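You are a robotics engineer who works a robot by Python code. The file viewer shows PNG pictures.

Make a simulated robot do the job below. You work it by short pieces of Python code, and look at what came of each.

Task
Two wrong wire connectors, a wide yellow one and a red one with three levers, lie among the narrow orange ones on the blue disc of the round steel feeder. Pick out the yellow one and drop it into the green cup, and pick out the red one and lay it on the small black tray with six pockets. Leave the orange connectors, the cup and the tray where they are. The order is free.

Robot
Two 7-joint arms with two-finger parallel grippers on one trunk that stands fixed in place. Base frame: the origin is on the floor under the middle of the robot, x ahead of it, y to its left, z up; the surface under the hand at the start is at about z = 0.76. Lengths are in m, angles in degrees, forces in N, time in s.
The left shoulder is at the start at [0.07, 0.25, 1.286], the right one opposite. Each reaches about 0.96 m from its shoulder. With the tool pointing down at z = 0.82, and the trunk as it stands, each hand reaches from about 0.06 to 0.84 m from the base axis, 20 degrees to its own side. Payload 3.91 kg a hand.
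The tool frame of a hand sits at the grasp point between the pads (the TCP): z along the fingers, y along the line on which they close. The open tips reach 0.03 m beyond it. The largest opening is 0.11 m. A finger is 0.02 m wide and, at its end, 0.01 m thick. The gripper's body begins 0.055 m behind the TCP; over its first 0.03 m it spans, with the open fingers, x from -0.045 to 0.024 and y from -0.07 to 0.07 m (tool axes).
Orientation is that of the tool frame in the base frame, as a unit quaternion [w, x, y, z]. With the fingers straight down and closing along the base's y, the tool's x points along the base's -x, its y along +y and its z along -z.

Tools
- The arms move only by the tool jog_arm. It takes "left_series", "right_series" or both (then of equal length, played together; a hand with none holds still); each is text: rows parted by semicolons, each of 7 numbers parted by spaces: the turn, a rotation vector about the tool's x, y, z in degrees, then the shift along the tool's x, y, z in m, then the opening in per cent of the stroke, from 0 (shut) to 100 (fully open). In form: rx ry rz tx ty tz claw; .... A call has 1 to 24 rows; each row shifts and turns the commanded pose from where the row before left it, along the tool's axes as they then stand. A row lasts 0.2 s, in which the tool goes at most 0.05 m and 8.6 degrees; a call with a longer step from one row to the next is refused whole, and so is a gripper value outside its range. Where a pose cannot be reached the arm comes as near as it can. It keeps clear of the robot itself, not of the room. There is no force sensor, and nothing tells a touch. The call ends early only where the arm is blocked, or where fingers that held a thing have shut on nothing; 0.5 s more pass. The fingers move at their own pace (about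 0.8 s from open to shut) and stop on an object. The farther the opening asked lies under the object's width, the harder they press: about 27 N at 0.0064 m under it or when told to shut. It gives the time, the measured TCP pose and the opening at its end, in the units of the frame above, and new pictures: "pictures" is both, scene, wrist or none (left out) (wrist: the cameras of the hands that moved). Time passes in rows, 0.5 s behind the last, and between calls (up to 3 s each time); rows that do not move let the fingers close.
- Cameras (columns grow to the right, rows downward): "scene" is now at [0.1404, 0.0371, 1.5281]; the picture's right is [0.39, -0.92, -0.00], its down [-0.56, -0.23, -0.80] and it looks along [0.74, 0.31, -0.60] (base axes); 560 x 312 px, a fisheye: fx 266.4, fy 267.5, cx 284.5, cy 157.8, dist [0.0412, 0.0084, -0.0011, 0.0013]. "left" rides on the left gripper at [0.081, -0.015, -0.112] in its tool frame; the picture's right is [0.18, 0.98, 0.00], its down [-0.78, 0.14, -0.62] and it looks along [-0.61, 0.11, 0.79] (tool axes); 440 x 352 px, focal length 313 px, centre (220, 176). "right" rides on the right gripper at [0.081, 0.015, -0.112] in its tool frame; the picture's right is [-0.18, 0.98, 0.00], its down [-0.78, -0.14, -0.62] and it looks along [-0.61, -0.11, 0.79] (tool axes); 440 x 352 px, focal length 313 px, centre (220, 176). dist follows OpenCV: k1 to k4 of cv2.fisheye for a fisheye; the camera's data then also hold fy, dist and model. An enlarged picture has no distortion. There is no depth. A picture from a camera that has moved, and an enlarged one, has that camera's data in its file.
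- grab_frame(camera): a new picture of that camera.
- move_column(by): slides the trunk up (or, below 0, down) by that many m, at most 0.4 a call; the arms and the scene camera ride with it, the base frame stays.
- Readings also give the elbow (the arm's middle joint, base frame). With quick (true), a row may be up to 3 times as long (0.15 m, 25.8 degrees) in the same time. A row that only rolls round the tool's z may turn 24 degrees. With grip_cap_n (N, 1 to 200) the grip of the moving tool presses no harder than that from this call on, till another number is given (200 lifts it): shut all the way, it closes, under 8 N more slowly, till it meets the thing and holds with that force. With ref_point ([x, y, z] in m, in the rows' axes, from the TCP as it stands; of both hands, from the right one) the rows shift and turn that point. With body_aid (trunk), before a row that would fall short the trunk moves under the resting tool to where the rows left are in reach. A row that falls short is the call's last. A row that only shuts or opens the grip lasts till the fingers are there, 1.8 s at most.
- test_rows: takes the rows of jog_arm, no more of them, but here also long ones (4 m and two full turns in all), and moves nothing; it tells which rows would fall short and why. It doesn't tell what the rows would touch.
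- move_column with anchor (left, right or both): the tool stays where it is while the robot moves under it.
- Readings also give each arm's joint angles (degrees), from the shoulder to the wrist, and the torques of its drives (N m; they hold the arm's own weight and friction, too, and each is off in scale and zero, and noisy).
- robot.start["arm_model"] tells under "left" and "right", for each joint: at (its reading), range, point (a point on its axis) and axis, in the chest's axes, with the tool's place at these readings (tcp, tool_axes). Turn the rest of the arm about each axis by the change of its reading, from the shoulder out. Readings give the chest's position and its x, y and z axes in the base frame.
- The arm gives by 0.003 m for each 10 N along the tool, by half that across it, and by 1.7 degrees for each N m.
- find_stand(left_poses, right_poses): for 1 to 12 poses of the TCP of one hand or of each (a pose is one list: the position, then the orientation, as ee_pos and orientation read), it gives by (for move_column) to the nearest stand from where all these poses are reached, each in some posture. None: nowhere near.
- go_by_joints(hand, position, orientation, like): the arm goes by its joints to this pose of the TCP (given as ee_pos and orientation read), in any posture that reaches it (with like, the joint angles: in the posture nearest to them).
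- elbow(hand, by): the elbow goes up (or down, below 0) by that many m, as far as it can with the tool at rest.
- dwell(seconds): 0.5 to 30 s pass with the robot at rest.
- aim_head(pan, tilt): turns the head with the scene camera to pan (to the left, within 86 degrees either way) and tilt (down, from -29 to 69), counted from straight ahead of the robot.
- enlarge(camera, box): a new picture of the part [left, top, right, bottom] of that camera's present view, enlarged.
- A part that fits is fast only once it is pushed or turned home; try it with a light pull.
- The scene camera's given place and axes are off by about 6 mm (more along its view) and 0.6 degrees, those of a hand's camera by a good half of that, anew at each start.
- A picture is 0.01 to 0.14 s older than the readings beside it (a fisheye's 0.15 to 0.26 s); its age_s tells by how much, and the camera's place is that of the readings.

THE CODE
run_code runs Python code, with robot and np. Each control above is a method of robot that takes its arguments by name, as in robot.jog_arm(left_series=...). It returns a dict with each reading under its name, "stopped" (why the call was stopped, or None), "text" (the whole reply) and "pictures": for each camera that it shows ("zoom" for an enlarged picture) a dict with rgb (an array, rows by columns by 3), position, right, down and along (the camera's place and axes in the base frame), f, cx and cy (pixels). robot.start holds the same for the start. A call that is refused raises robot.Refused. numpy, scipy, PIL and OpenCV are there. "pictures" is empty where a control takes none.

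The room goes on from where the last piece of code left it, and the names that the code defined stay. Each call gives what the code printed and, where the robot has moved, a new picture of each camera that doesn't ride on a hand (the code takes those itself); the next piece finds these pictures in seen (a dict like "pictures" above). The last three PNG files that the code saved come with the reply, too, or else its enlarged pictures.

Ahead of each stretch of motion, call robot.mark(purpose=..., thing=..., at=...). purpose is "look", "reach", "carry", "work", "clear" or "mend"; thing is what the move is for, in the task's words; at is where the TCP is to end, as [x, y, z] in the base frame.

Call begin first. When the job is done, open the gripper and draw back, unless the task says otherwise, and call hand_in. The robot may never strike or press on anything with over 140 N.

Request:
begin()

```text
The code runs in /workdir/runs/start0.
time_s: 0.0
left_ee_pos: [0.5467, 0.4667, 1.2288]
left_orientation: [-0.001, 0.001, 1.0, 0.0]
left_opening: 0.1099
left_joint angles: [-26.7, 124.9, 22.4, 98.2, 119.8, -77.9, 19.8]
left_joint torques: [14.52, 13.27, 7.84, -3.76, 0.05, -0.18, -0.23]
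left_elbow: [0.1929, 0.5716, 1.4855]
right_ee_pos: [0.5717, -0.0879, 1.2127]
right_orientation: [-0.001, 0.001, 1.0, -0.001]
right_opening: 0.11
right_joint angles: [99.8, 29.1, -85.3, 98.3, -80.2, 98.0, -109.8]
right_joint torques: [25.14, -0.91, 7.83, -0.87, -0.05, 0.06, 0.2]
right_elbow: [0.4226, -0.4298, 1.3465]
trunk travel left (down, up): [-0.721, 0.219]
chest position: [0.0044, 0.0016, 1.2867]
chest axes: [[1.0, 0.0, -0.0038], [0.0, 1.0, -0.0011], [0.0038, 0.0011, 1.0]]
head pan, tilt: [22.7, 36.8]
at 0 s; pictures: scene
```

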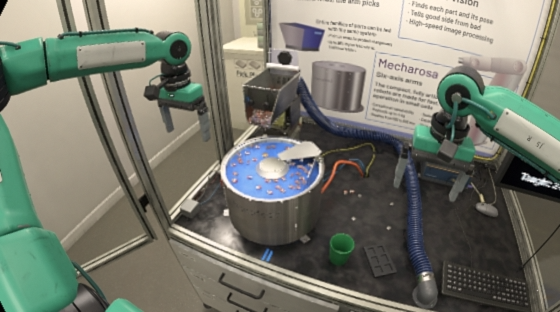

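```python
import json
from PIL import Image
print({k:(v if k not in('pictures','text') else None) for k,v in robot.start.items()})
p=robot.start['pictures']['scene']
print({k:v for k,v in p.items() if k!='rgb'})
z1=robot.enlarge(camera='scene',box=[215,125,335,215])
print(z1['text'])
z2=robot.enlarge(camera='scene',box=[310,215,420,295])
z3=robot.enlarge(camera='scene',box=[140,40,460,312])
for n,z in (('z1',z1),('z2',z2),('z3',z3)):
    q=z['pictures']['zoom']; print({k:v for k,v in q.items() if k!='rgb'},q['rgb'].shape)
    Image.fromarray(q['rgb']).save(n+'.png')
```

```text
{'stopped': None, 'text': None, 'time_s': 0.0, 'left_ee_pos': [0.5467, 0.4667, 1.2288], 'left_orientation': [-0.001, 0.001, 1.0, 0.0], 'left_opening': 0.1099, 'left_joint angles': [-26.7, 124.9, 22.4, 98.2, 119.8, -77.9, 19.8], 'left_joint torques': [14.52, 13.27, 7.84, -3.76, 0.05, -0.18, -0.23], 'left_elbow': [0.1929, 0.5716, 1.4855], 'right_ee_pos': [0.5717, -0.0879, 1.2127], 'right_orientation': [-0.001, 0.001, 1.0, -0.001], 'right_opening': 0.11, 'right_joint angles': [99.8, 29.1, -85.3, 98.3, -80.2, 98.0, -109.8], 'right_joint torques': [25.14, -0.91, 7.83, -0.87, -0.05, 0.06, 0.2], 'right_elbow': [0.4226, -0.4298, 1.3465], 'trunk travel left (down, up)': [-0.721, 0.219], 'chest position': [0.0044, 0.0016, 1.2867], 'chest axes': [[1.0, 0.0, -0.0038], [0.0, 1.0, -0.0011], [0.0038, 0.0011, 1.0]], 'head pan, tilt': [22.7, 36.8], 'pictures': None, 'arm_model': {'left': {'at': [-26.68, 124.92, 22.37, 98.15, 119.8, -77.87, 19.84], 'range': [[-66.0, 170.0], [-23.0, 147.0], [-147.0, 147.0], [2.0, 144.0], [-164.0, 164.0], [-115.0, 115.0], [-172.0, 172.0]], 'point': [[0.0652, 0.173, 0.0008], [0.0652, 0.2486, 0.0009], [0.0958, 0.3469, 0.0625], [0.1865, 0.572, 0.2035], [0.3034, 0.5483, 0.1891], [0.5351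, 0.4648, 0.1377], [0.5354, 0.4649, 0.0827]], 'axis': [[0.0, -1.0, -0.0011], [0.8952, 0.0005, -0.4456], [-0.2551, -0.8194, -0.5134], [0.0029, 0.5303, -0.8478], [-0.921, 0.3318, 0.2044], [-0.3396, -0.9406, -0.0033], [-0.0066, -0.0011, 1.0]], 'slides': [False, False, False, False, False, False, False], 'tcp': [0.5363, 0.4651, -0.0523], 'tool_axes': [[-1.0, 0.0002, -0.0066], [0.0002, 1.0, 0.0011], [0.0066, 0.0011, -1.0]]}, 'right': {'at': [99.83, 29.06, -85.31, 98.25, -80.19, 97.99, -109.76], 'range': [[-66.0, 170.0], [-23.0, 147.0], [-147.0, 147.0], [2.0, 144.0], [-164.0, 164.0], [-115.0, 115.0], [-172.0, 172.0]], 'point': [[0.0652, -0.1758, 0.0004], [0.0652, -0.2514, 0.0003], [0.1684, -0.3097, 0.0185], [0.4187, -0.4283, 0.0644], [0.4766, -0.3251, 0.0847], [0.5607, -0.0907, 0.1206], [0.561, -0.0906, 0.0656]], 'axis': [[0.0, -1.0, -0.0011], [0.1745, 0.0011, -0.9847], [0.8607, -0.4859, 0.152], [-0.2129, -0.0725, 0.9744], [0.3341, 0.9317, 0.1423], [-0.941, 0.3383, -0.0056], [0.0064, 0.0012, -1.0]], 'slides': [False, False, False, False, False, False, False], 'tcp': [0.5619, -0.0905, -0.0694], 'tool_axes': [[-1.0, 0.0002, -0.0064], [0.0002, 1.0, 0.0012], [0.0064, 0.0012, -1.0]]}}}
{'position': array([0.1404, 0.0371, 1.5281]), 'right': array([ 3.860e-01, -9.225e-01, -4.000e-04]), 'down': array([-0.5559, -0.2322, -0.7982]), 'along': array([ 0.7362,  0.3083, -0.6025]), 'f': 266.4, 'cx': 284.5, 'cy': 157.8, 'fy': 267.5, 'dist': array([ 0.0412,  0.0084, -0.0011,  0.0013]), 'model': 'fisheye', 'age_s': 0.238}
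4.53 times; it has an f, cx and cy of its own
{'position': array([0.1404, 0.0371, 1.5281]), 'right': array([ 3.860e-01, -9.225e-01, -4.000e-04]), 'down': array([-0.5559, -0.2322, -0.7982]), 'along': array([ 0.7362,  0.3083, -0.6025]), 'f': 1206.0, 'cx': 325.3, 'cy': 222.5, 'age_s': 0.238} (560, 560, 3)
{'position': array([0.1404, 0.0371, 1.5281]), 'right': array([ 3.860e-01, -9.225e-01, -4.000e-04]), 'down': array([-0.5559, -0.2322, -0.7982]), 'along': array([ 0.7362,  0.3083, -0.6025]), 'f': 1112.2, 'cx': -108.5, 'cy': -178.1, 'age_s': 0.238} (560, 560, 3)
{'position': array([0.1404, 0.0371, 1.5281]), 'right': array([ 3.860e-01, -9.225e-01, -4.000e-04]), 'down': array([-0.5559, -0.2322, -0.7982]), 'along': array([ 0.7362,  0.3083, -0.6025]), 'f': 369.2, 'cx': 245.5, 'cy': 242.1, 'age_s': 0.238} (560, 560, 3)
at 0 s; pictures: z1.png, z2.png, z3.png
```

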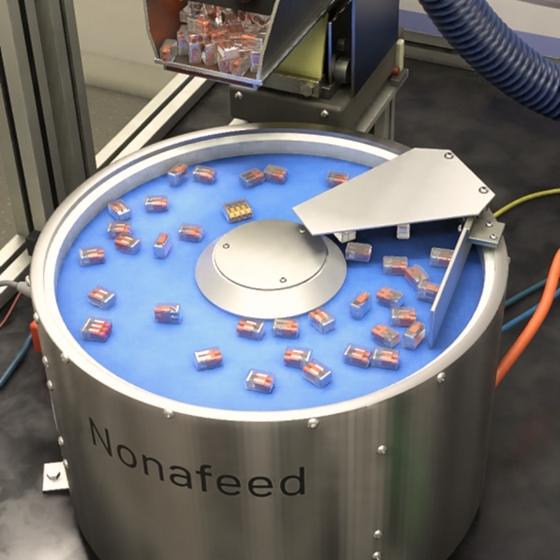

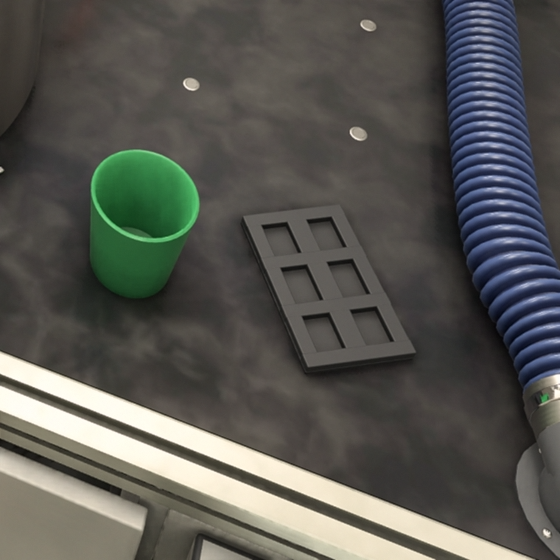

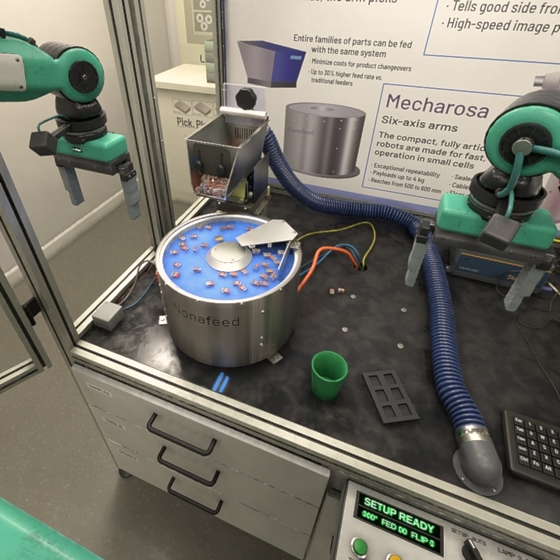

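```python
def info(q): return {k:(np.round(v,4).tolist() if isinstance(v,np.ndarray) else v) for k,v in q.items() if k!='rgb'}
def save(q,n,s=1):
    im=Image.fromarray(q['rgb'])
    if s!=1: im=im.resize((int(im.width*s),int(im.height*s)),Image.LANCZOS)
    im.save(n+'.png')
L0=robot.grab_frame(camera='left')['pictures']['left']
R0=robot.grab_frame(camera='right')['pictures']['right']
S0=robot.grab_frame(camera='scene')['pictures']['scene']
print(info(L0));print(info(R0))
save(L0,'L0',2);save(R0,'R0',2);save(S0,'S0',2)
```

```text
{'position': [0.4643, 0.455, 1.3397], 'right': [-0.1781, 0.984, -0.0007], 'down': [0.7768, 0.1411, 0.6137], 'along': [0.604, 0.1088, -0.7895], 'f': 313.2, 'cx': 220.0, 'cy': 176.0, 'age_s': 0.116}
{'position': [0.4909, -0.0743, 1.3236], 'right': [0.1793, 0.9838, -0.0007], 'down': [0.7767, -0.1412, 0.6138], 'along': [0.6037, -0.1106, -0.7895], 'f': 313.2, 'cx': 220.0, 'cy': 176.0, 'age_s': 0.093}
at 0 s; pictures: L0.png, R0.png, S0.png
```

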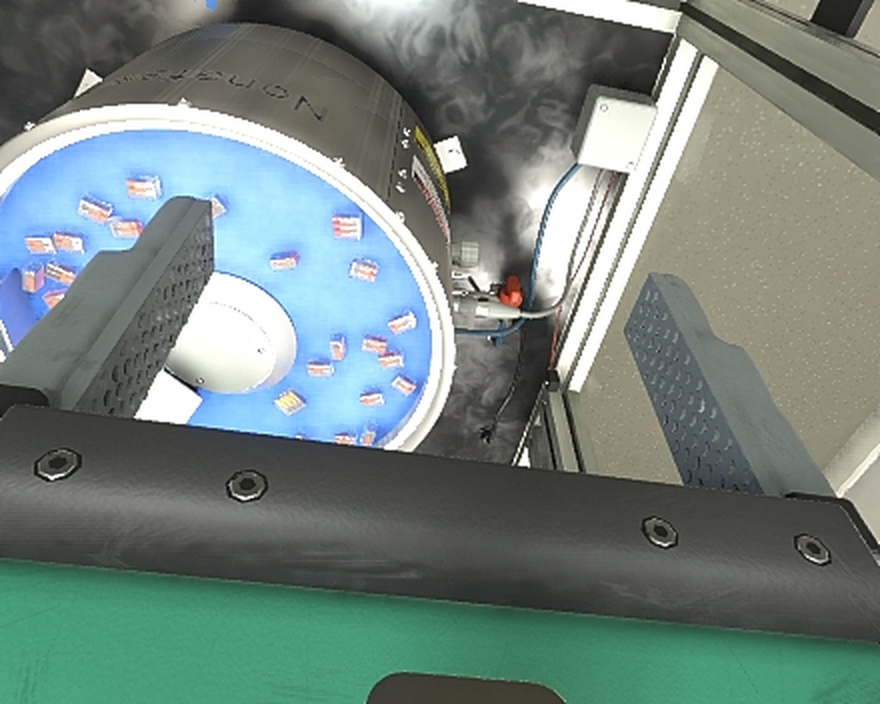

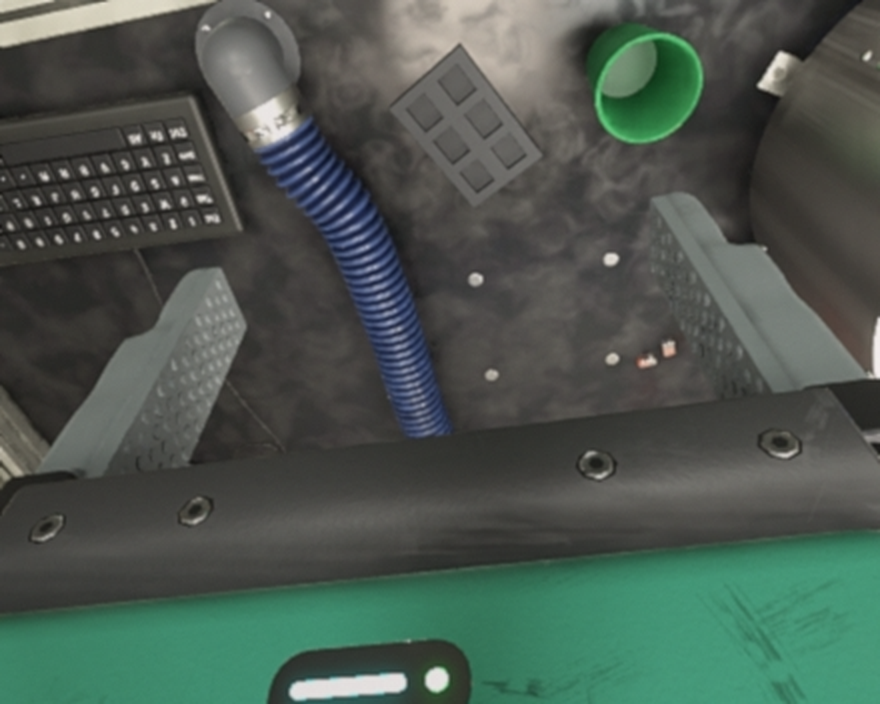

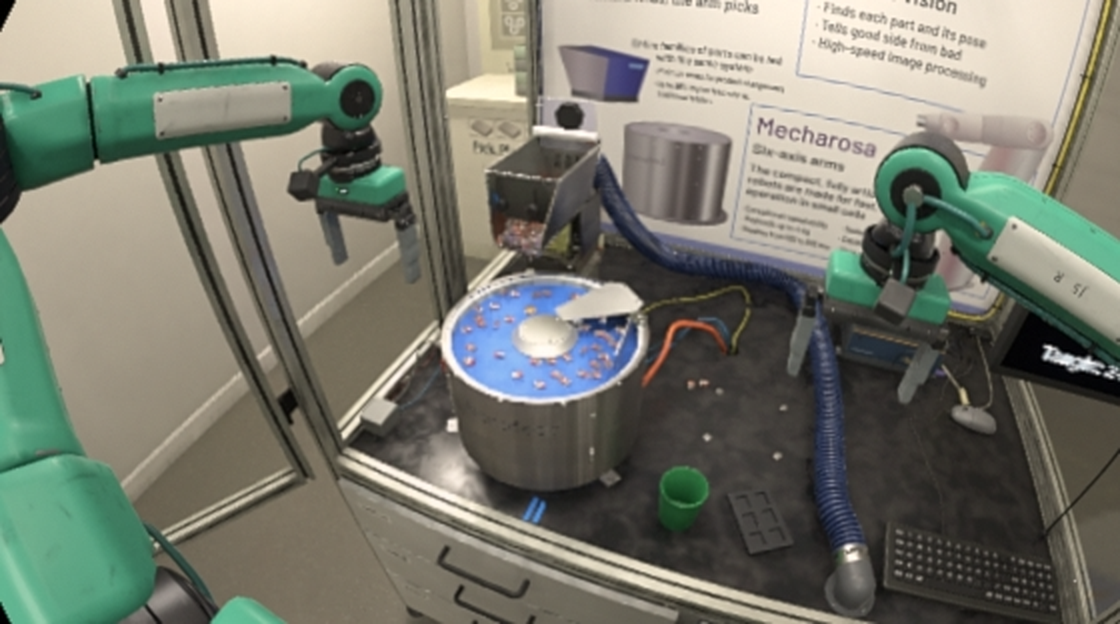

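```python
def zoom(cam,box): return robot.enlarge(camera=cam,box=box)['pictures']['zoom']
ZL=zoom('left',[110,90,240,220])
ZSy=zoom('scene',[240,140,290,190])
ZSr=zoom('scene',[216,160,266,210])
for n,q in (('ZL',ZL),('ZSy',ZSy),('ZSr',ZSr)):
    print(info(q),q['rgb'].shape); save(q,n,2 if n=='ZL' else 1.5)
```

```text
{'position': [0.4643, 0.455, 1.3397], 'right': [-0.1781, 0.984, -0.0007], 'down': [0.7768, 0.1411, 0.6137], 'along': [0.604, 0.1088, -0.7895], 'f': 848.1, 'cx': 341.8, 'cy': 232.9, 'age_s': 0.116} (352, 440, 3)
{'position': [0.1404, 0.0371, 1.5281], 'right': [0.386, -0.9225, -0.0004], 'down': [-0.5559, -0.2322, -0.7982], 'along': [0.7362, 0.3083, -0.6025], 'f': 2089.0, 'cx': 435.1, 'cy': 222.8, 'age_s': 0.238} (560, 560, 3)
{'position': [0.1404, 0.0371, 1.5281], 'right': [0.386, -0.9225, -0.0004], 'down': [-0.5559, -0.2322, -0.7982], 'along': [0.7362, 0.3083, -0.6025], 'f': 2089.0, 'cx': 629.4, 'cy': 60.7, 'age_s': 0.238} (560, 560, 3)
at 0 s; pictures: ZL.png, ZSy.png, ZSr.png
```

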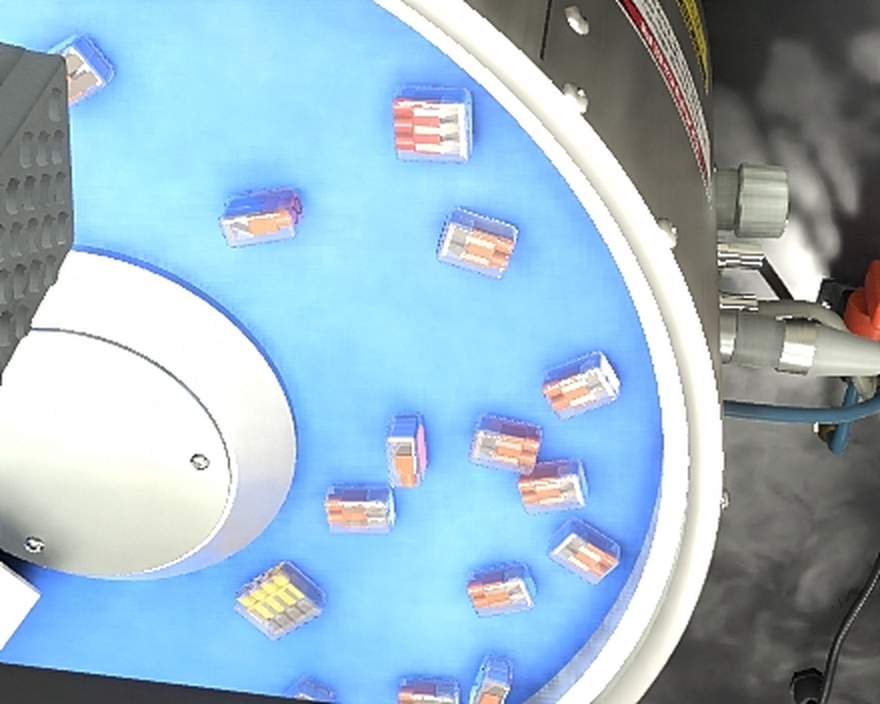

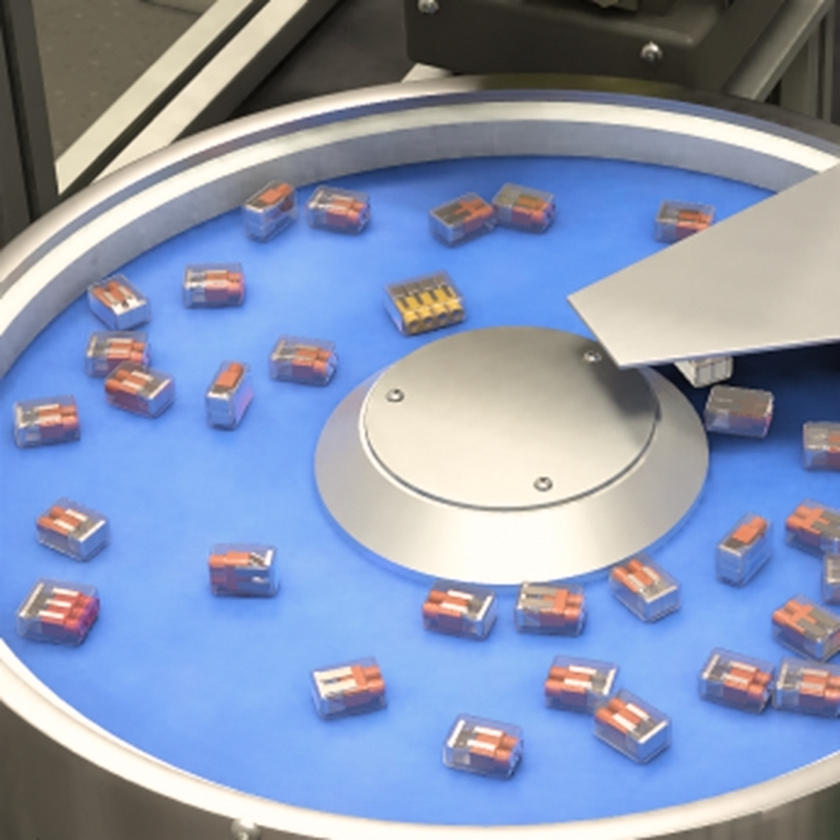

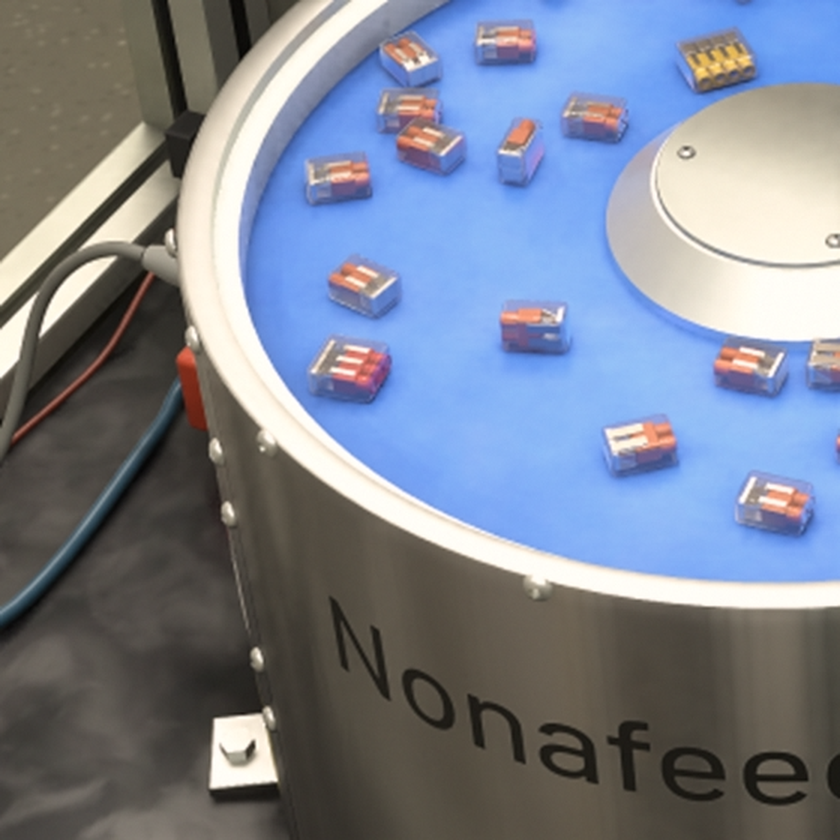

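```python
def ray(q,u,v,s=1):
    u=u/s;v=v/s
    d=np.array(q['along'])+np.array(q['right'])*(u-q['cx'])/q['f']+np.array(q['down'])*(v-q['cy'])/q['f']
    return np.array(q['position'],float),d/np.linalg.norm(d)
def tri(*rays):
    A=np.zeros((3,3));b=np.zeros(3)
    for o,d in rays:
        M=np.eye(3)-np.outer(d,d);A+=M;b+=M@o
    x=np.linalg.solve(A,b)
    return x,[float(np.linalg.norm((np.eye(3)-np.outer(d,d))@(x-o))) for o,d in rays]
def onz(r,z):
    o,d=r;return o+d*(z-o[2])/d[2]
def proj(q,P):
    d=np.array(P)-q['position'];z=d@q['along']
    return np.array([q['cx']+q['f']*(d@q['right'])/z,q['cy']+q['f']*(d@q['down'])/z]).T
np.set_printoptions(precision=4,suppress=True,linewidth=150)
pairs={'s1':((200,461),(395,396)),'s2':((35,545),(593,357)),'red':((433,125),(58,612)),'yel':((280,600),(426,303)),
'o1':((478,243),(72,530)),'o2':((262,217),(244,571)),'o3':((582,385),(47,421)),'o4':((407,450),(229,396)),'o5':((361,508),(304,361)),'o6':((502,589),(214,286)),'o7':((585,551),(120,302))}
for k,(a,b) in pairs.items():
    x,e=tri(ray(ZL,*a,2),ray(ZSy,*b,1.5));print(k,x,np.round(e,4))
ZR=zoom('right',[180,0,360,130])
ZSc=z2['pictures']['zoom']
print(info(ZR));save(ZR,'ZR',2);save(ZSc,'ZSc',1.5)
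```

```text
s1 [0.7624 0.3765 0.9758] [0.0017 0.0017]
s2 [0.8001 0.3313 0.9767] [0.0017 0.0017]
red [0.661  0.4284 0.9586] [0.0013 0.0013]
yel [0.8236 0.3972 0.9613] [0.0017 0.0017]
o1 [0.6922 0.4428 0.9585] [0.0014 0.0014]
o2 [0.6925 0.3884 0.9617] [0.0014 0.0014]
o3 [0.7321 0.4756 0.9579] [0.0013 0.0013]
o4 [0.7603 0.4303 0.961 ] [0.0017 0.0017]
o5 [0.7848 0.4188 0.9598] [0.0016 0.0016]
o6 [0.8087 0.4624 0.9595] [0.0019 0.0019]
o7 [0.7898 0.4848 0.9594] [0.0016 0.0016]
{'position': [0.4909, -0.0743, 1.3236], 'right': [0.1793, 0.9838, -0.0007], 'down': [0.7767, -0.1412, 0.6138], 'along': [0.6037, -0.1106, -0.7895], 'f': 765.6, 'cx': 97.8, 'cy': 430.2, 'age_s': 0.093}
at 0 s; pictures: ZR.png, ZSc.png
```

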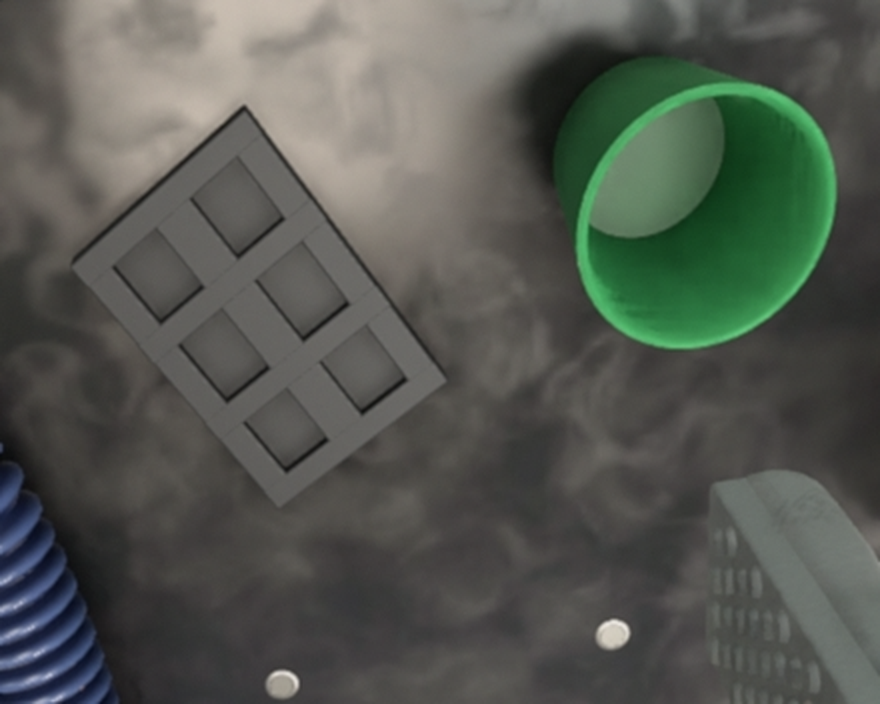

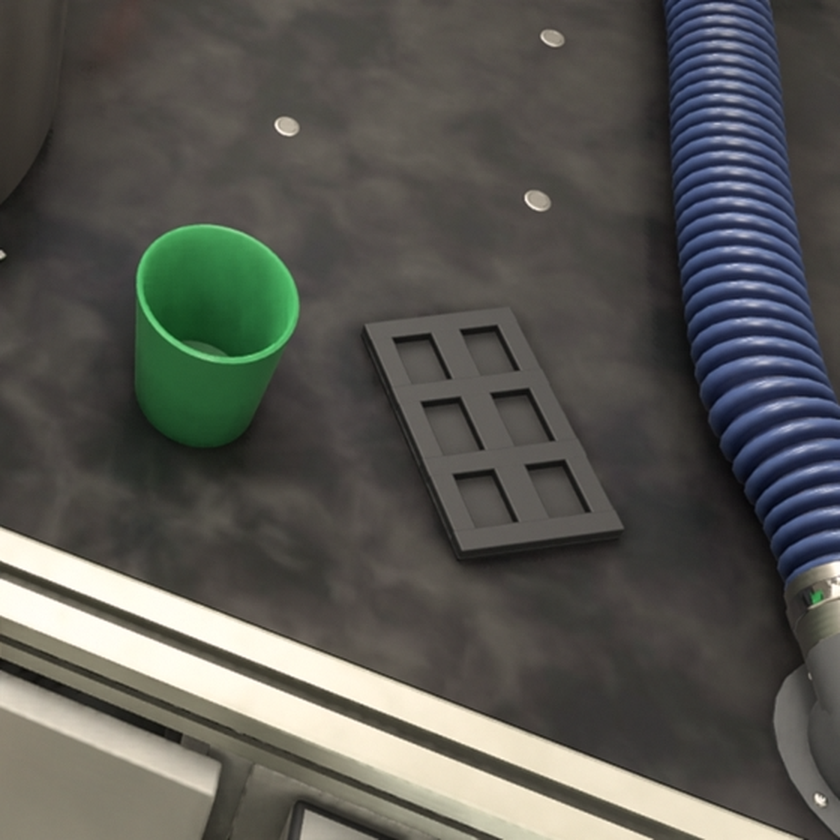

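```python
pairs={'nl':((245,108),(462,552)),'nr':((73,265),(624,529)),'fr':((279,506),(509,307)),'fl':((446,379),(364,324)),'b1':((612,634),(287,126)),'b2':((282,684),(537,200))}
T={}
for k,(a,b) in pairs.items():
    x,e=tri(ray(ZR,*a,2),ray(ZSc,*b,1.5));print(k,x,np.round(e,4));T[k]=x
print(np.linalg.norm(T['nl']-T['nr']),np.linalg.norm(T['nl']-T['fl']))
from scipy.optimize import least_squares
def fitcirc(rays,x0):
    def f(p): return [np.linalg.norm(onz(r,p[2])[:2]-p[:2])-p[3] for r in rays]
    s=least_squares(f,x0);return s.x,np.abs(s.fun).max()
cr=[ray(ZR,*a,2) for a in [(577,250),(680,349),(836,190),(735,83),(620,135),(790,298)]]+[ray(ZSc,*a,1.5) for a in [(136,280),(205,225),(299,305),(230,363),(165,340),(270,248)]]
print('cup',fitcirc(cr,[0.55,0.1,0.85,0.04]))
Z1=z1['pictures']['zoom']
rr=[ray(Z1,*a) for a in [(31,280),(168,408),(270,422),(440,374),(509,270),(270,124),(100,174),(66,355)]]+[ray(L0,*a,2) for a in [(135,104),(455,350),(335,168),(420,260),(30,131),(425,445)]]
print('rim',fitcirc(rr,[0.75,0.33,0.98,0.18]))
ZH=zoom('scene',[225,50,325,150]);save(ZH,'ZH',1.5)
ZLr=zoom('left',[140,90,213,148]);save(ZLr,'ZLr',2)
ZLy=zoom('left',[108,168,181,226]);save(ZLy,'ZLy',2)
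print(info(ZH))
```

```text
nl [ 0.6079 -0.0792  0.763 ] [0. 0.]
nr [ 0.6471 -0.1473  0.7648] [0.0001 0.0001]
fr [ 0.7538 -0.0886  0.7594] [0.0004 0.0004]
fl [ 0.7144 -0.0197  0.7592] [0.0002 0.0002]
b1 [0.8446 0.0424 0.7436] [0.0006 0.0006]
b2 [ 0.8444 -0.0998  0.7442] [0.0007 0.0007]
0.07860359464545104 0.12195361637556898
cup (array([0.6497, 0.0542, 0.8342, 0.0386]), np.float64(0.0013255611314703514))
rim (array([0.772 , 0.3435, 0.9747, 0.1746]), np.float64(0.0067415266405802254))
{'position': [0.1404, 0.0371, 1.5281], 'right': [0.386, -0.9225, -0.0004], 'down': [-0.5559, -0.2322, -0.7982], 'along': [0.7362, 0.3083, -0.6025], 'f': 1398.4, 'cx': 333.9, 'cy': 600.9, 'age_s': 0.238}
at 0 s; pictures: ZH.png, ZLr.png, ZLy.png
```

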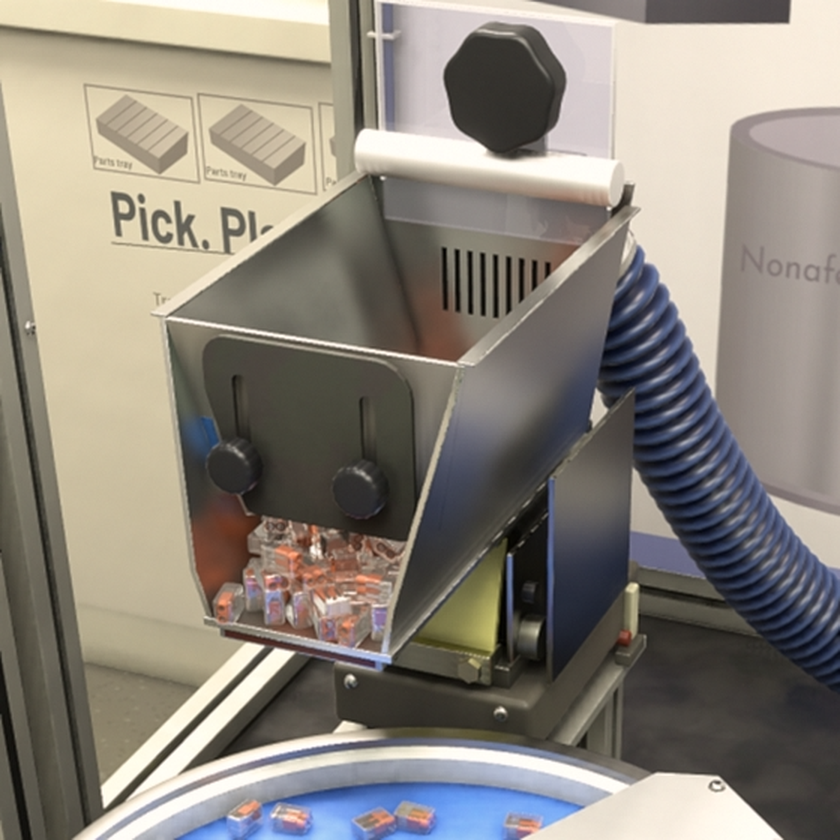

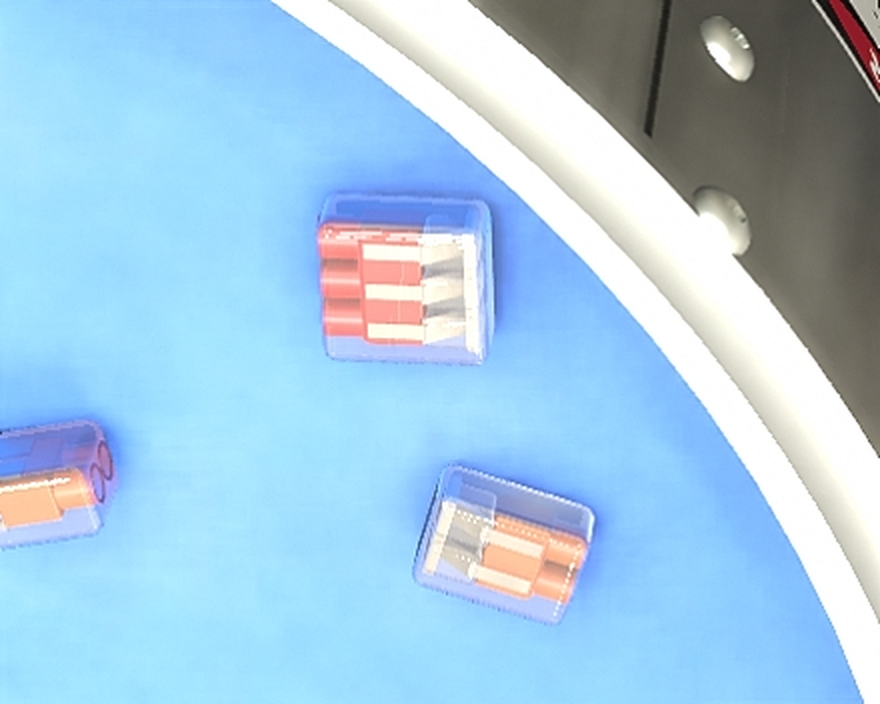

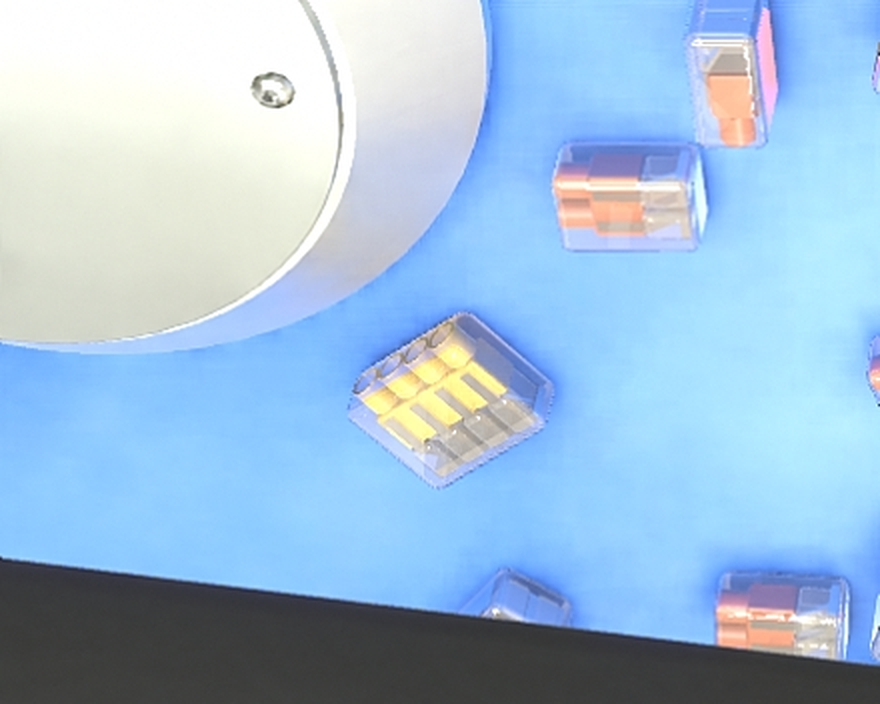

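```python
import cv2
from PIL import ImageDraw
def ortho(q,z,xr,yr,res=0.00025):
    # picture up = +x, picture left = +y
    xs=np.arange(xr[1],xr[0],-res);ys=np.arange(yr[1],yr[0],-res)
    X,Y=np.meshgrid(xs,ys,indexing='ij')
    P=np.stack([X,Y,np.full_like(X,z)],-1).reshape(-1,3)
    uv=proj(q,P).reshape(X.shape+(2,)).astype(np.float32)-0.5
    im=cv2.remap(q['rgb'],uv[...,0],uv[...,1],cv2.INTER_CUBIC)
    return im
def grid(im,xr,yr,res,step=0.02):
    I=Image.fromarray(im);d=ImageDraw.Draw(I,'RGBA')
    for x in np.arange(np.ceil(xr[0]/step)*step,xr[1],step):
        r=(xr[1]-x)/res;d.line([(0,r),(I.width,r)],fill=(0,0,0,60));d.text((2,r),'%.2f'%x,fill=(0,0,0,255))
    for y in np.arange(np.ceil(yr[0]/step)*step,yr[1],step):
        c=(yr[1]-y)/res;d.line([(c,0),(c,I.height)],fill=(0,0,0,60));d.text((c,2),'%.2f'%y,fill=(0,0,0,255))
    return I
xr=(0.61,0.87);yr=(0.31,0.53)
grid(ortho(ZL,0.964,xr,yr),xr,yr,0.00025).save('oL.png')
xr2=(0.58,0.98);yr2=(0.15,0.55)
grid(ortho(Z1,0.964,xr2,yr2,0.0004),xr2,yr2,0.0004).save('oS.png')
for n,q,pts in (('red',ZLr,[(320,222),(487,226),(485,365),(325,361)]),('yel',ZLy,[(348,412),(458,335),(546,420),(438,490)])):
    C=np.array([onz(ray(q,*p,2),0.964) for p in pts]);print(n,C.mean(0))
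    for i in range(4):
        e=C[(i+1)%4]-C[i];print('  ',np.linalg.norm(e).round(4),np.degrees(np.arctan2(e[1],e[0])).round(1))
for z in (1.0,1.02,1.04,1.06): print('lip',onz(ray(ZH,205,620,1.5),z),onz(ray(ZH,390,657,1.5),z))
for z in (1.12,1.14,1.16,1.18,1.2): print('top',onz(ray(ZH,160,317,1.5),z),onz(ray(ZH,465,366,1.5),z),onz(ray(ZH,636,208,1.5),z))
```

```text
red [0.6612 0.4282 0.964 ]
   0.018 98.8
   0.0168 5.1
   0.0177 -81.3
   0.0167 -173.8
yel [0.8266 0.3966 0.964 ]
   0.0218 139.7
   0.0181 42.6
   0.021 -41.5
   0.0176 -135.1
lip [0.9467 0.5377 1.    ] [0.9495 0.4352 1.    ]
lip [0.9161 0.5187 1.02  ] [0.9188 0.4201 1.02  ]
lip [0.8856 0.4998 1.04  ] [0.8882 0.4051 1.04  ]
lip [0.8551 0.4808 1.06  ] [0.8575 0.39   1.06  ]
top [1.0298 0.5985 1.12  ] [1.0323 0.4294 1.12  ] [1.2789 0.4295 1.12  ]
top [0.9862 0.571  1.14  ] [0.9885 0.4102 1.14  ] [1.2231 0.4102 1.14  ]
top [0.9426 0.5435 1.16  ] [0.9448 0.3909 1.16  ] [1.1673 0.391  1.16  ]
top [0.8991 0.516  1.18  ] [0.9011 0.3717 1.18  ] [1.1115 0.3718 1.18  ]
top [0.8555 0.4885 1.2   ] [0.8574 0.3525 1.2   ] [1.0557 0.3525 1.2   ]
at 0 s; pictures: oL.png, oS.png
```

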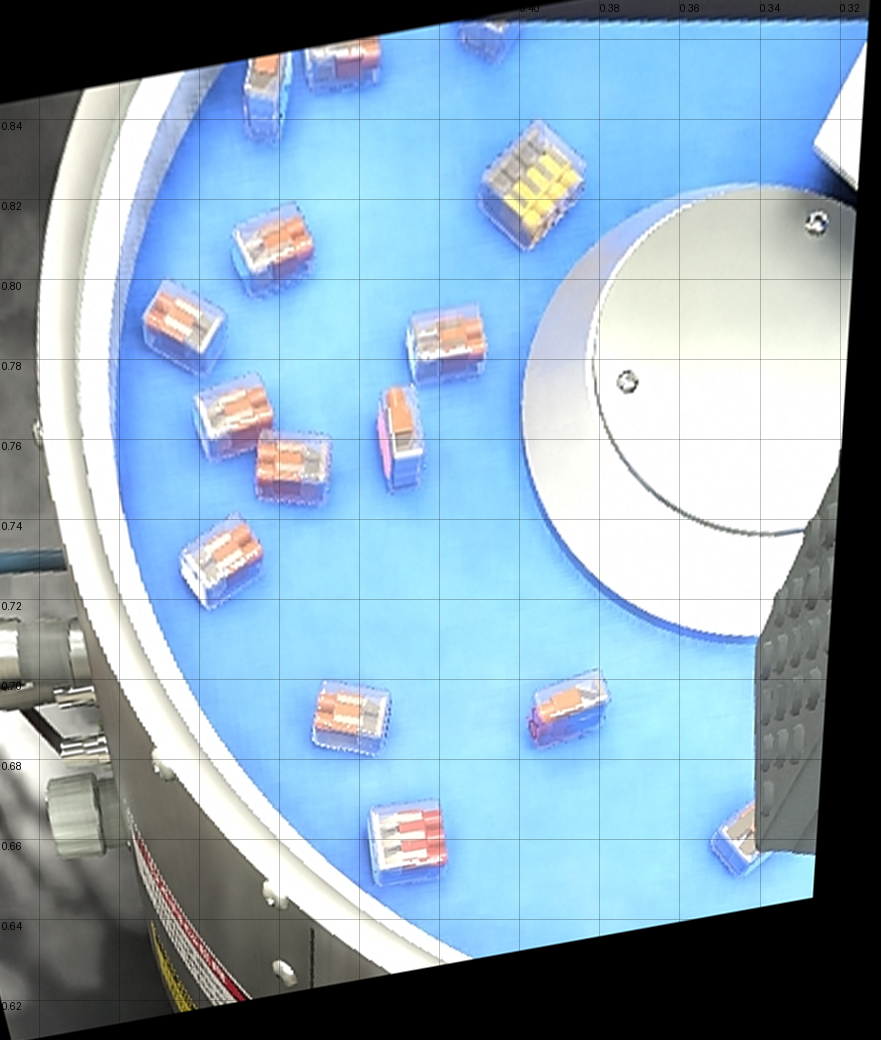

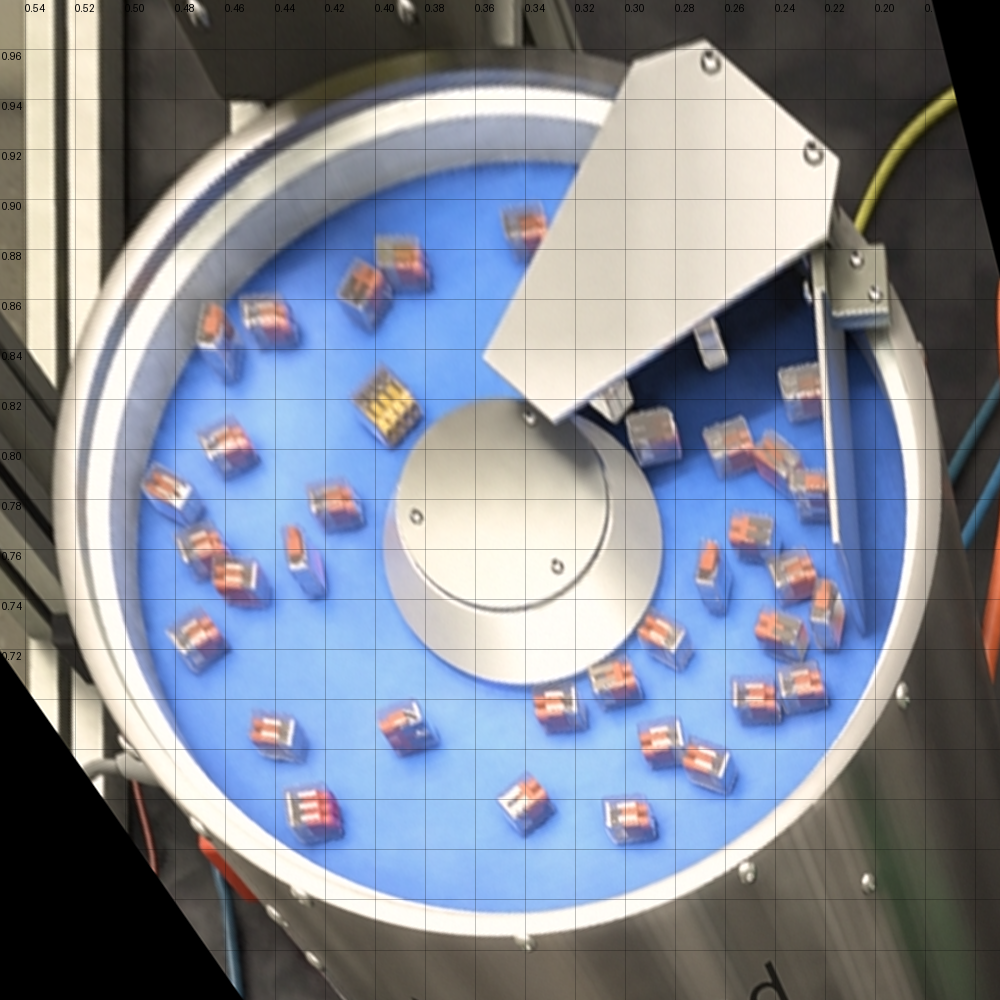

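```python
ZF1=zoom('left',[60,85,160,165]);ZF2=zoom('left',[290,125,390,205])
Image.fromarray(np.hstack([ZF1['rgb'],ZF2['rgb']])).resize((1760,704),Image.LANCZOS).save('ZF.png')
ZG=zoom('scene',[135,60,225,150]);save(ZG,'ZG',1.5)
ZG2=zoom('scene',[385,110,485,210]);save(ZG2,'ZG2',1.5)
# blue boundary
def blue_contours(q):
    a=q['rgb'].astype(int)
    m=((a[...,2]-a[...,0]>60)&(a[...,2]>170)).astype(np.uint8)
    cs,h=cv2.findContours(m,cv2.RETR_EXTERNAL,cv2.CHAIN_APPROX_NONE)
    return max(cs,key=cv2.contourArea)[:,0,:]+0.5
c=blue_contours(Z1)
P=np.array([onz(ray(Z1,*p),0.955) for p in c])
cen=np.array([0.773,0.345]);r=np.linalg.norm(P[:,:2]-cen,axis=1);an=np.degrees(np.arctan2(P[:,1]-cen[1],P[:,0]-cen[0]))
print([(a,round(float(r[np.abs(an-a)<2].max()),4)) for a in range(-170,180,10) if (np.abs(an-a)<2).any()])
c=blue_contours(ZL)
P=np.array([onz(ray(ZL,*p),0.955) for p in c])
r=np.linalg.norm(P[:,:2]-cen,axis=1);an=np.degrees(np.arctan2(P[:,1]-cen[1],P[:,0]-cen[0]))
print([(a,round(float(r[np.abs(an-a)<2].max()),4)) for a in range(-170,180,10) if (np.abs(an-a)<2).any()])
print('plate corner',tri(ray(ZL,39,595,2),ray(ZSy,568,297,1.5)))
from scipy.spatial.transform import Rotation as Ro
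def Rtool(yaw,tilt=0,roll=0):
    # yaw: heading of -tool x; tilt: fingers lean forward along heading
    R0=np.diag([-1.,1,-1])
    return Ro.from_euler('z',yaw,degrees=True).as_matrix()@Ro.from_euler('y',-tilt,degrees=True).as_matrix()@Ro.from_euler('x',roll,degrees=True).as_matrix()@R0
def quat(R):
    x,y,z,w=Ro.from_matrix(R).as_quat();return [float(w),float(x),float(y),float(z)]
def Rq(q): return Ro.from_quat([q[1],q[2],q[3],q[0]]).as_matrix()
print(Rtool(48,25))
for n,p,R in (('red',[0.661,0.428,0.987],Rtool(8)),('yel',[0.818,0.387,0.987],Rtool(48,25)),('cup',[0.645,0.054,0.87],Rtool(0,10)),('tray',[0.636,-0.085,0.80],Rtool(-60)),('tray',[0.636,-0.085,0.80],Rtool(29)),('tray2',[0.70,-0.046,0.80],Rtool(29))):
    print(n,robot.find_stand(left_poses=[p+quat(R)])['text'])
```

```text
[(-170, 0.1485), (-160, 0.1477), (-150, 0.1473), (-140, 0.1477), (-130, 0.1486), (-120, 0.1496), (-110, 0.151), (-100, 0.1525), (-90, 0.1545), (-80, 0.1554), (-70, 0.1539), (0, 0.1549), (10, 0.1526), (20, 0.1504), (30, 0.1442), (40, 0.146), (50, 0.1524), (60, 0.1535), (70, 0.1545), (80, 0.1543), (90, 0.1576), (100, 0.1572), (110, 0.1624), (120, 0.161), (130, 0.1594), (140, 0.1577), (150, 0.1551), (160, 0.1533), (170, 0.1514)]
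[(-170, 0.1246), (-20, 0.1071), (-10, 0.1031), (0, 0.1014), (10, 0.1028), (20, 0.1086), (30, 0.1183), (40, 0.1312), (50, 0.1459), (60, 0.1583), (70, 0.1617), (80, 0.1602), (90, 0.1585), (100, 0.1572), (110, 0.1558), (120, 0.1547), (130, 0.1537), (140, 0.1533), (150, 0.1533), (160, 0.1472), (170, 0.1344)]
plate corner (array([0.7991, 0.3384, 0.997 ]), [0.0018159551132533704, 0.0018159551132532763])
[[-0.6064 -0.7431  0.2828]
 [-0.6735  0.6691  0.3141]
 [-0.4226  0.     -0.9063]]
red by: -0.1
yel by: -0.1
cup by: 0.0
tray by: -0.1
tray by: -0.1
tray2 by: -0.3
at 0 s; pictures: scene, ZF.png, ZG.png, ZG2.png
```

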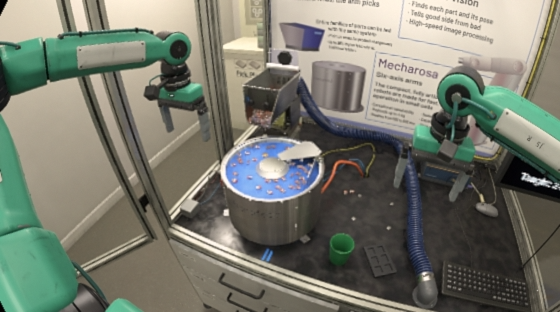

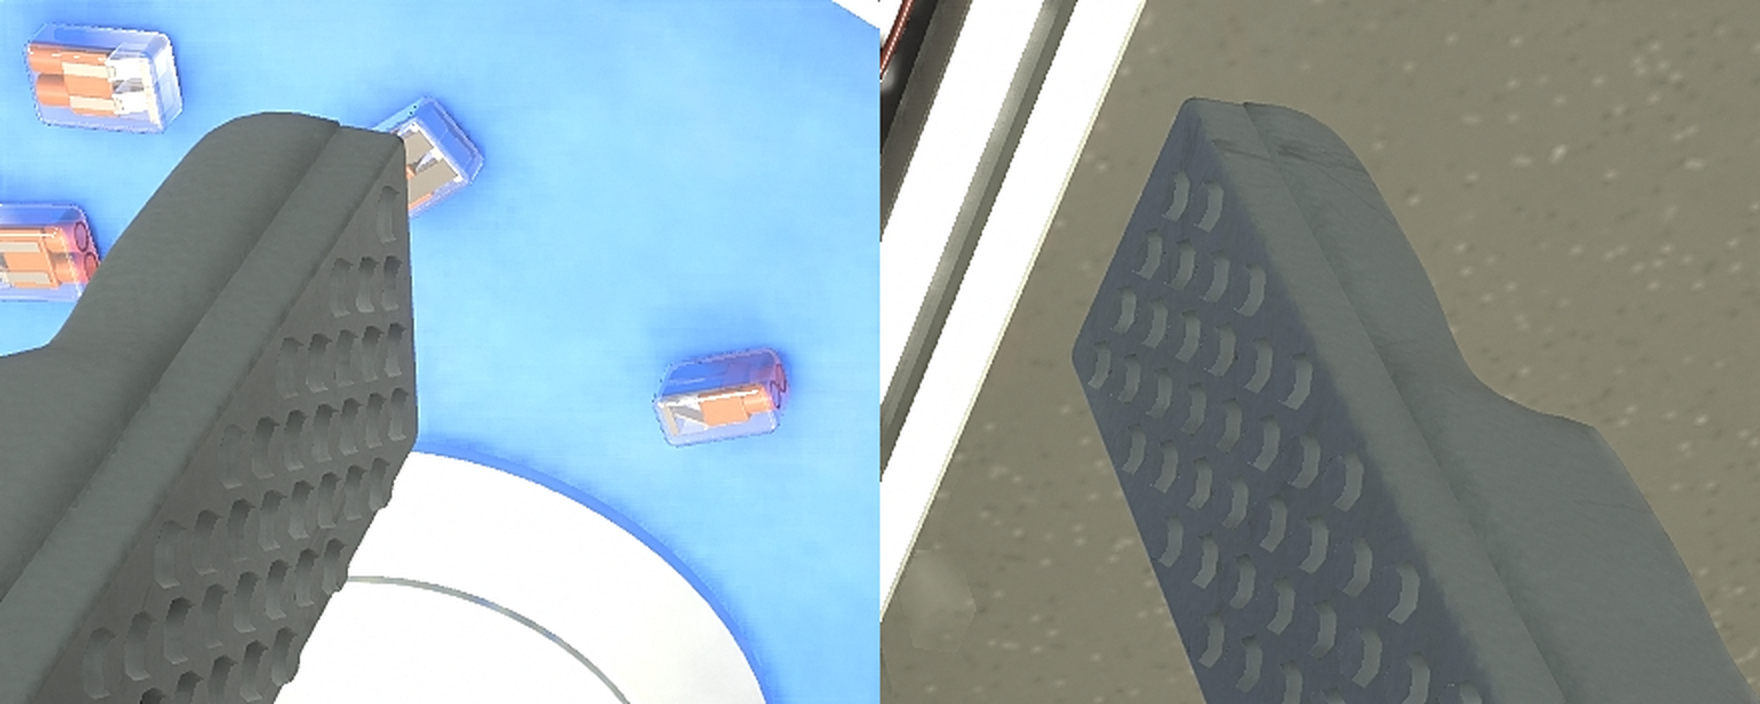

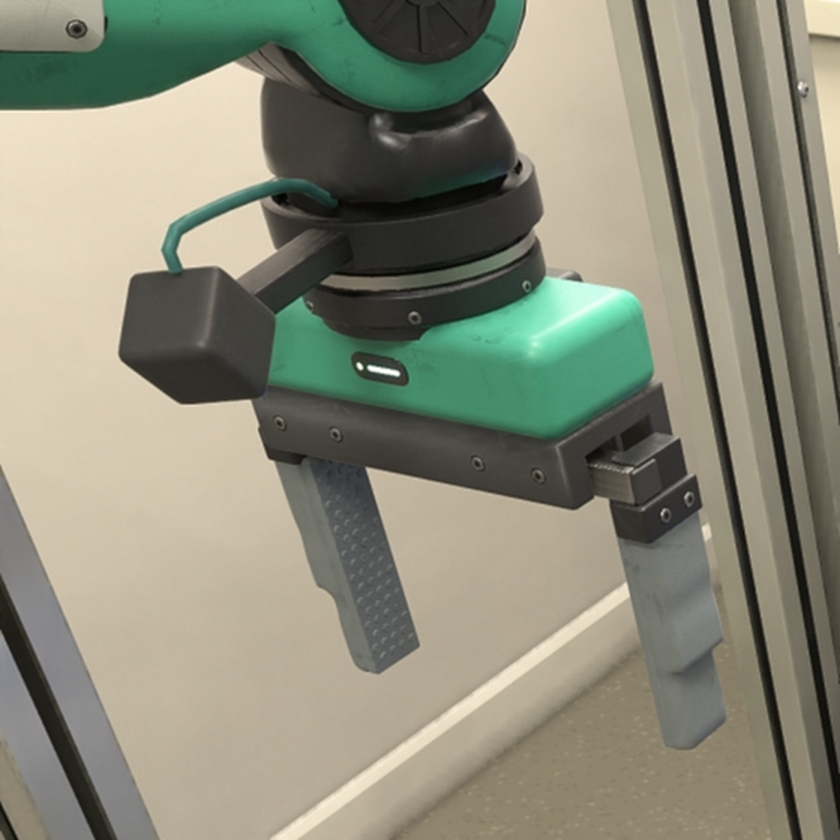

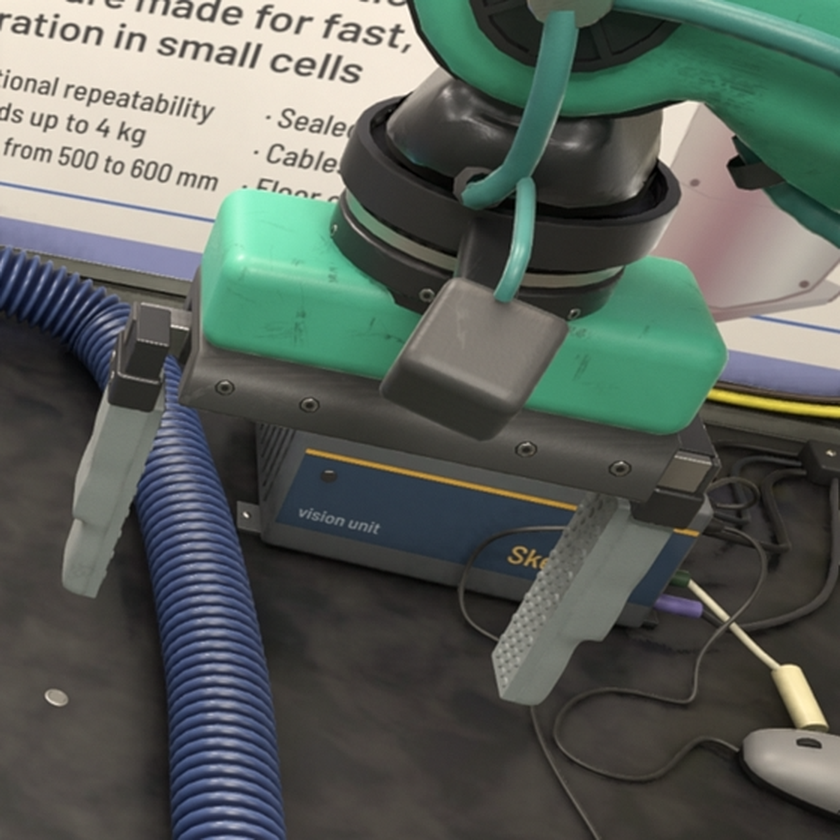

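```python
st=robot.start
pL=np.array(st['left_ee_pos']);RL=Rq(st['left_orientation']);pR=np.array(st['right_ee_pos']);RR=Rq(st['right_orientation'])
def tool_on(q,p,R,u,v,s,axis,val):
    o,d=ray(q,u,v,s);o=R.T@(o-p);d=R.T@d;return o+d*(val-o[axis])/d[axis]
for q,uv in ((ZF1,(404,137)),(ZF1,(419,440)),(ZF2,(309,97)),(ZF2,(192,355))):
    print('L',tool_on(q,pL,RL,*uv,2,2,0.03))
for q,uv,p,R in ((ZG,(378,674),pL,RL),(ZG,(420,646),pL,RL),(ZG2,(503,699),pR,RR),(ZG2,(491,655),pR,RR),(ZG2,(97,598),pR,RR)):
    print('S',tool_on(q,p,R,*uv,1.5,2,0.03))
def rows_from(p0,R0,poses):
    out=[]
    for p,R,c in poses:
        p=np.array(p,float)
        rv=Ro.from_matrix(R0.T@R).as_rotvec(degrees=True);t=R0.T@(p-p0)
        out.append(' '.join(['%.3f'%v for v in rv]+['%.5f'%v for v in t]+['%.1f'%c]))
        p0,R0=p,R
    return '; '.join(out)
def test(poses,p0=None,R0=None):
    r=robot.test_rows(left_series=rows_from(pL if p0 is None else p0,RL if R0 is None else R0,poses));print(r['text'])
test([([0.665,0.428,1.04],Rtool(0),30),([0.665,0.428,0.987],Rtool(0),30),([0.665,0.428,1.05],Rtool(0),30),([0.62,0.12,1.04],Rtool(-30),30),([0.636,-0.085,0.86],Rtool(-61),30),([0.636,-0.085,0.80],Rtool(-61),30)])
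test([([0.665,0.428,1.04],Rtool(0),30),([0.665,0.428,0.987],Rtool(0),30),([0.665,0.428,1.05],Rtool(0),30),([0.79,0.36,1.04],Rtool(48,25),30),([0.818,0.387,0.987],Rtool(48,25),30)])
```

```text
L [ 0.0098 -0.0544  0.03  ]
L [-0.0095 -0.0543  0.03  ]
L [0.0102 0.0566 0.03  ]
L [-0.0089  0.0565  0.03  ]
S [0.0203 0.0434 0.03  ]
S [0.0017 0.0435 0.03  ]
S [ 0.0135 -0.0528  0.03  ]
S [-0.0049 -0.0518  0.03  ]
S [0.0143 0.0566 0.03  ]
left hand would fall short: row 4, 5, 6 (row 4: joint 1, 2 at its end (1 is at the shoulder); short by 0.121 m and 12.0 degrees; another posture of the arm reaches the last pose; with body_aid the robot looks for a place from which the rows are in reach)
left hand would fall short: row 4, 5 (row 4: joint 1, 2 at its end (1 is at the shoulder); short by 0.058 m and 21.0 degrees; another posture of the arm reaches the last pose; with body_aid the robot looks for a place from which the rows are in reach)
at 0 s; pictures: scene
```

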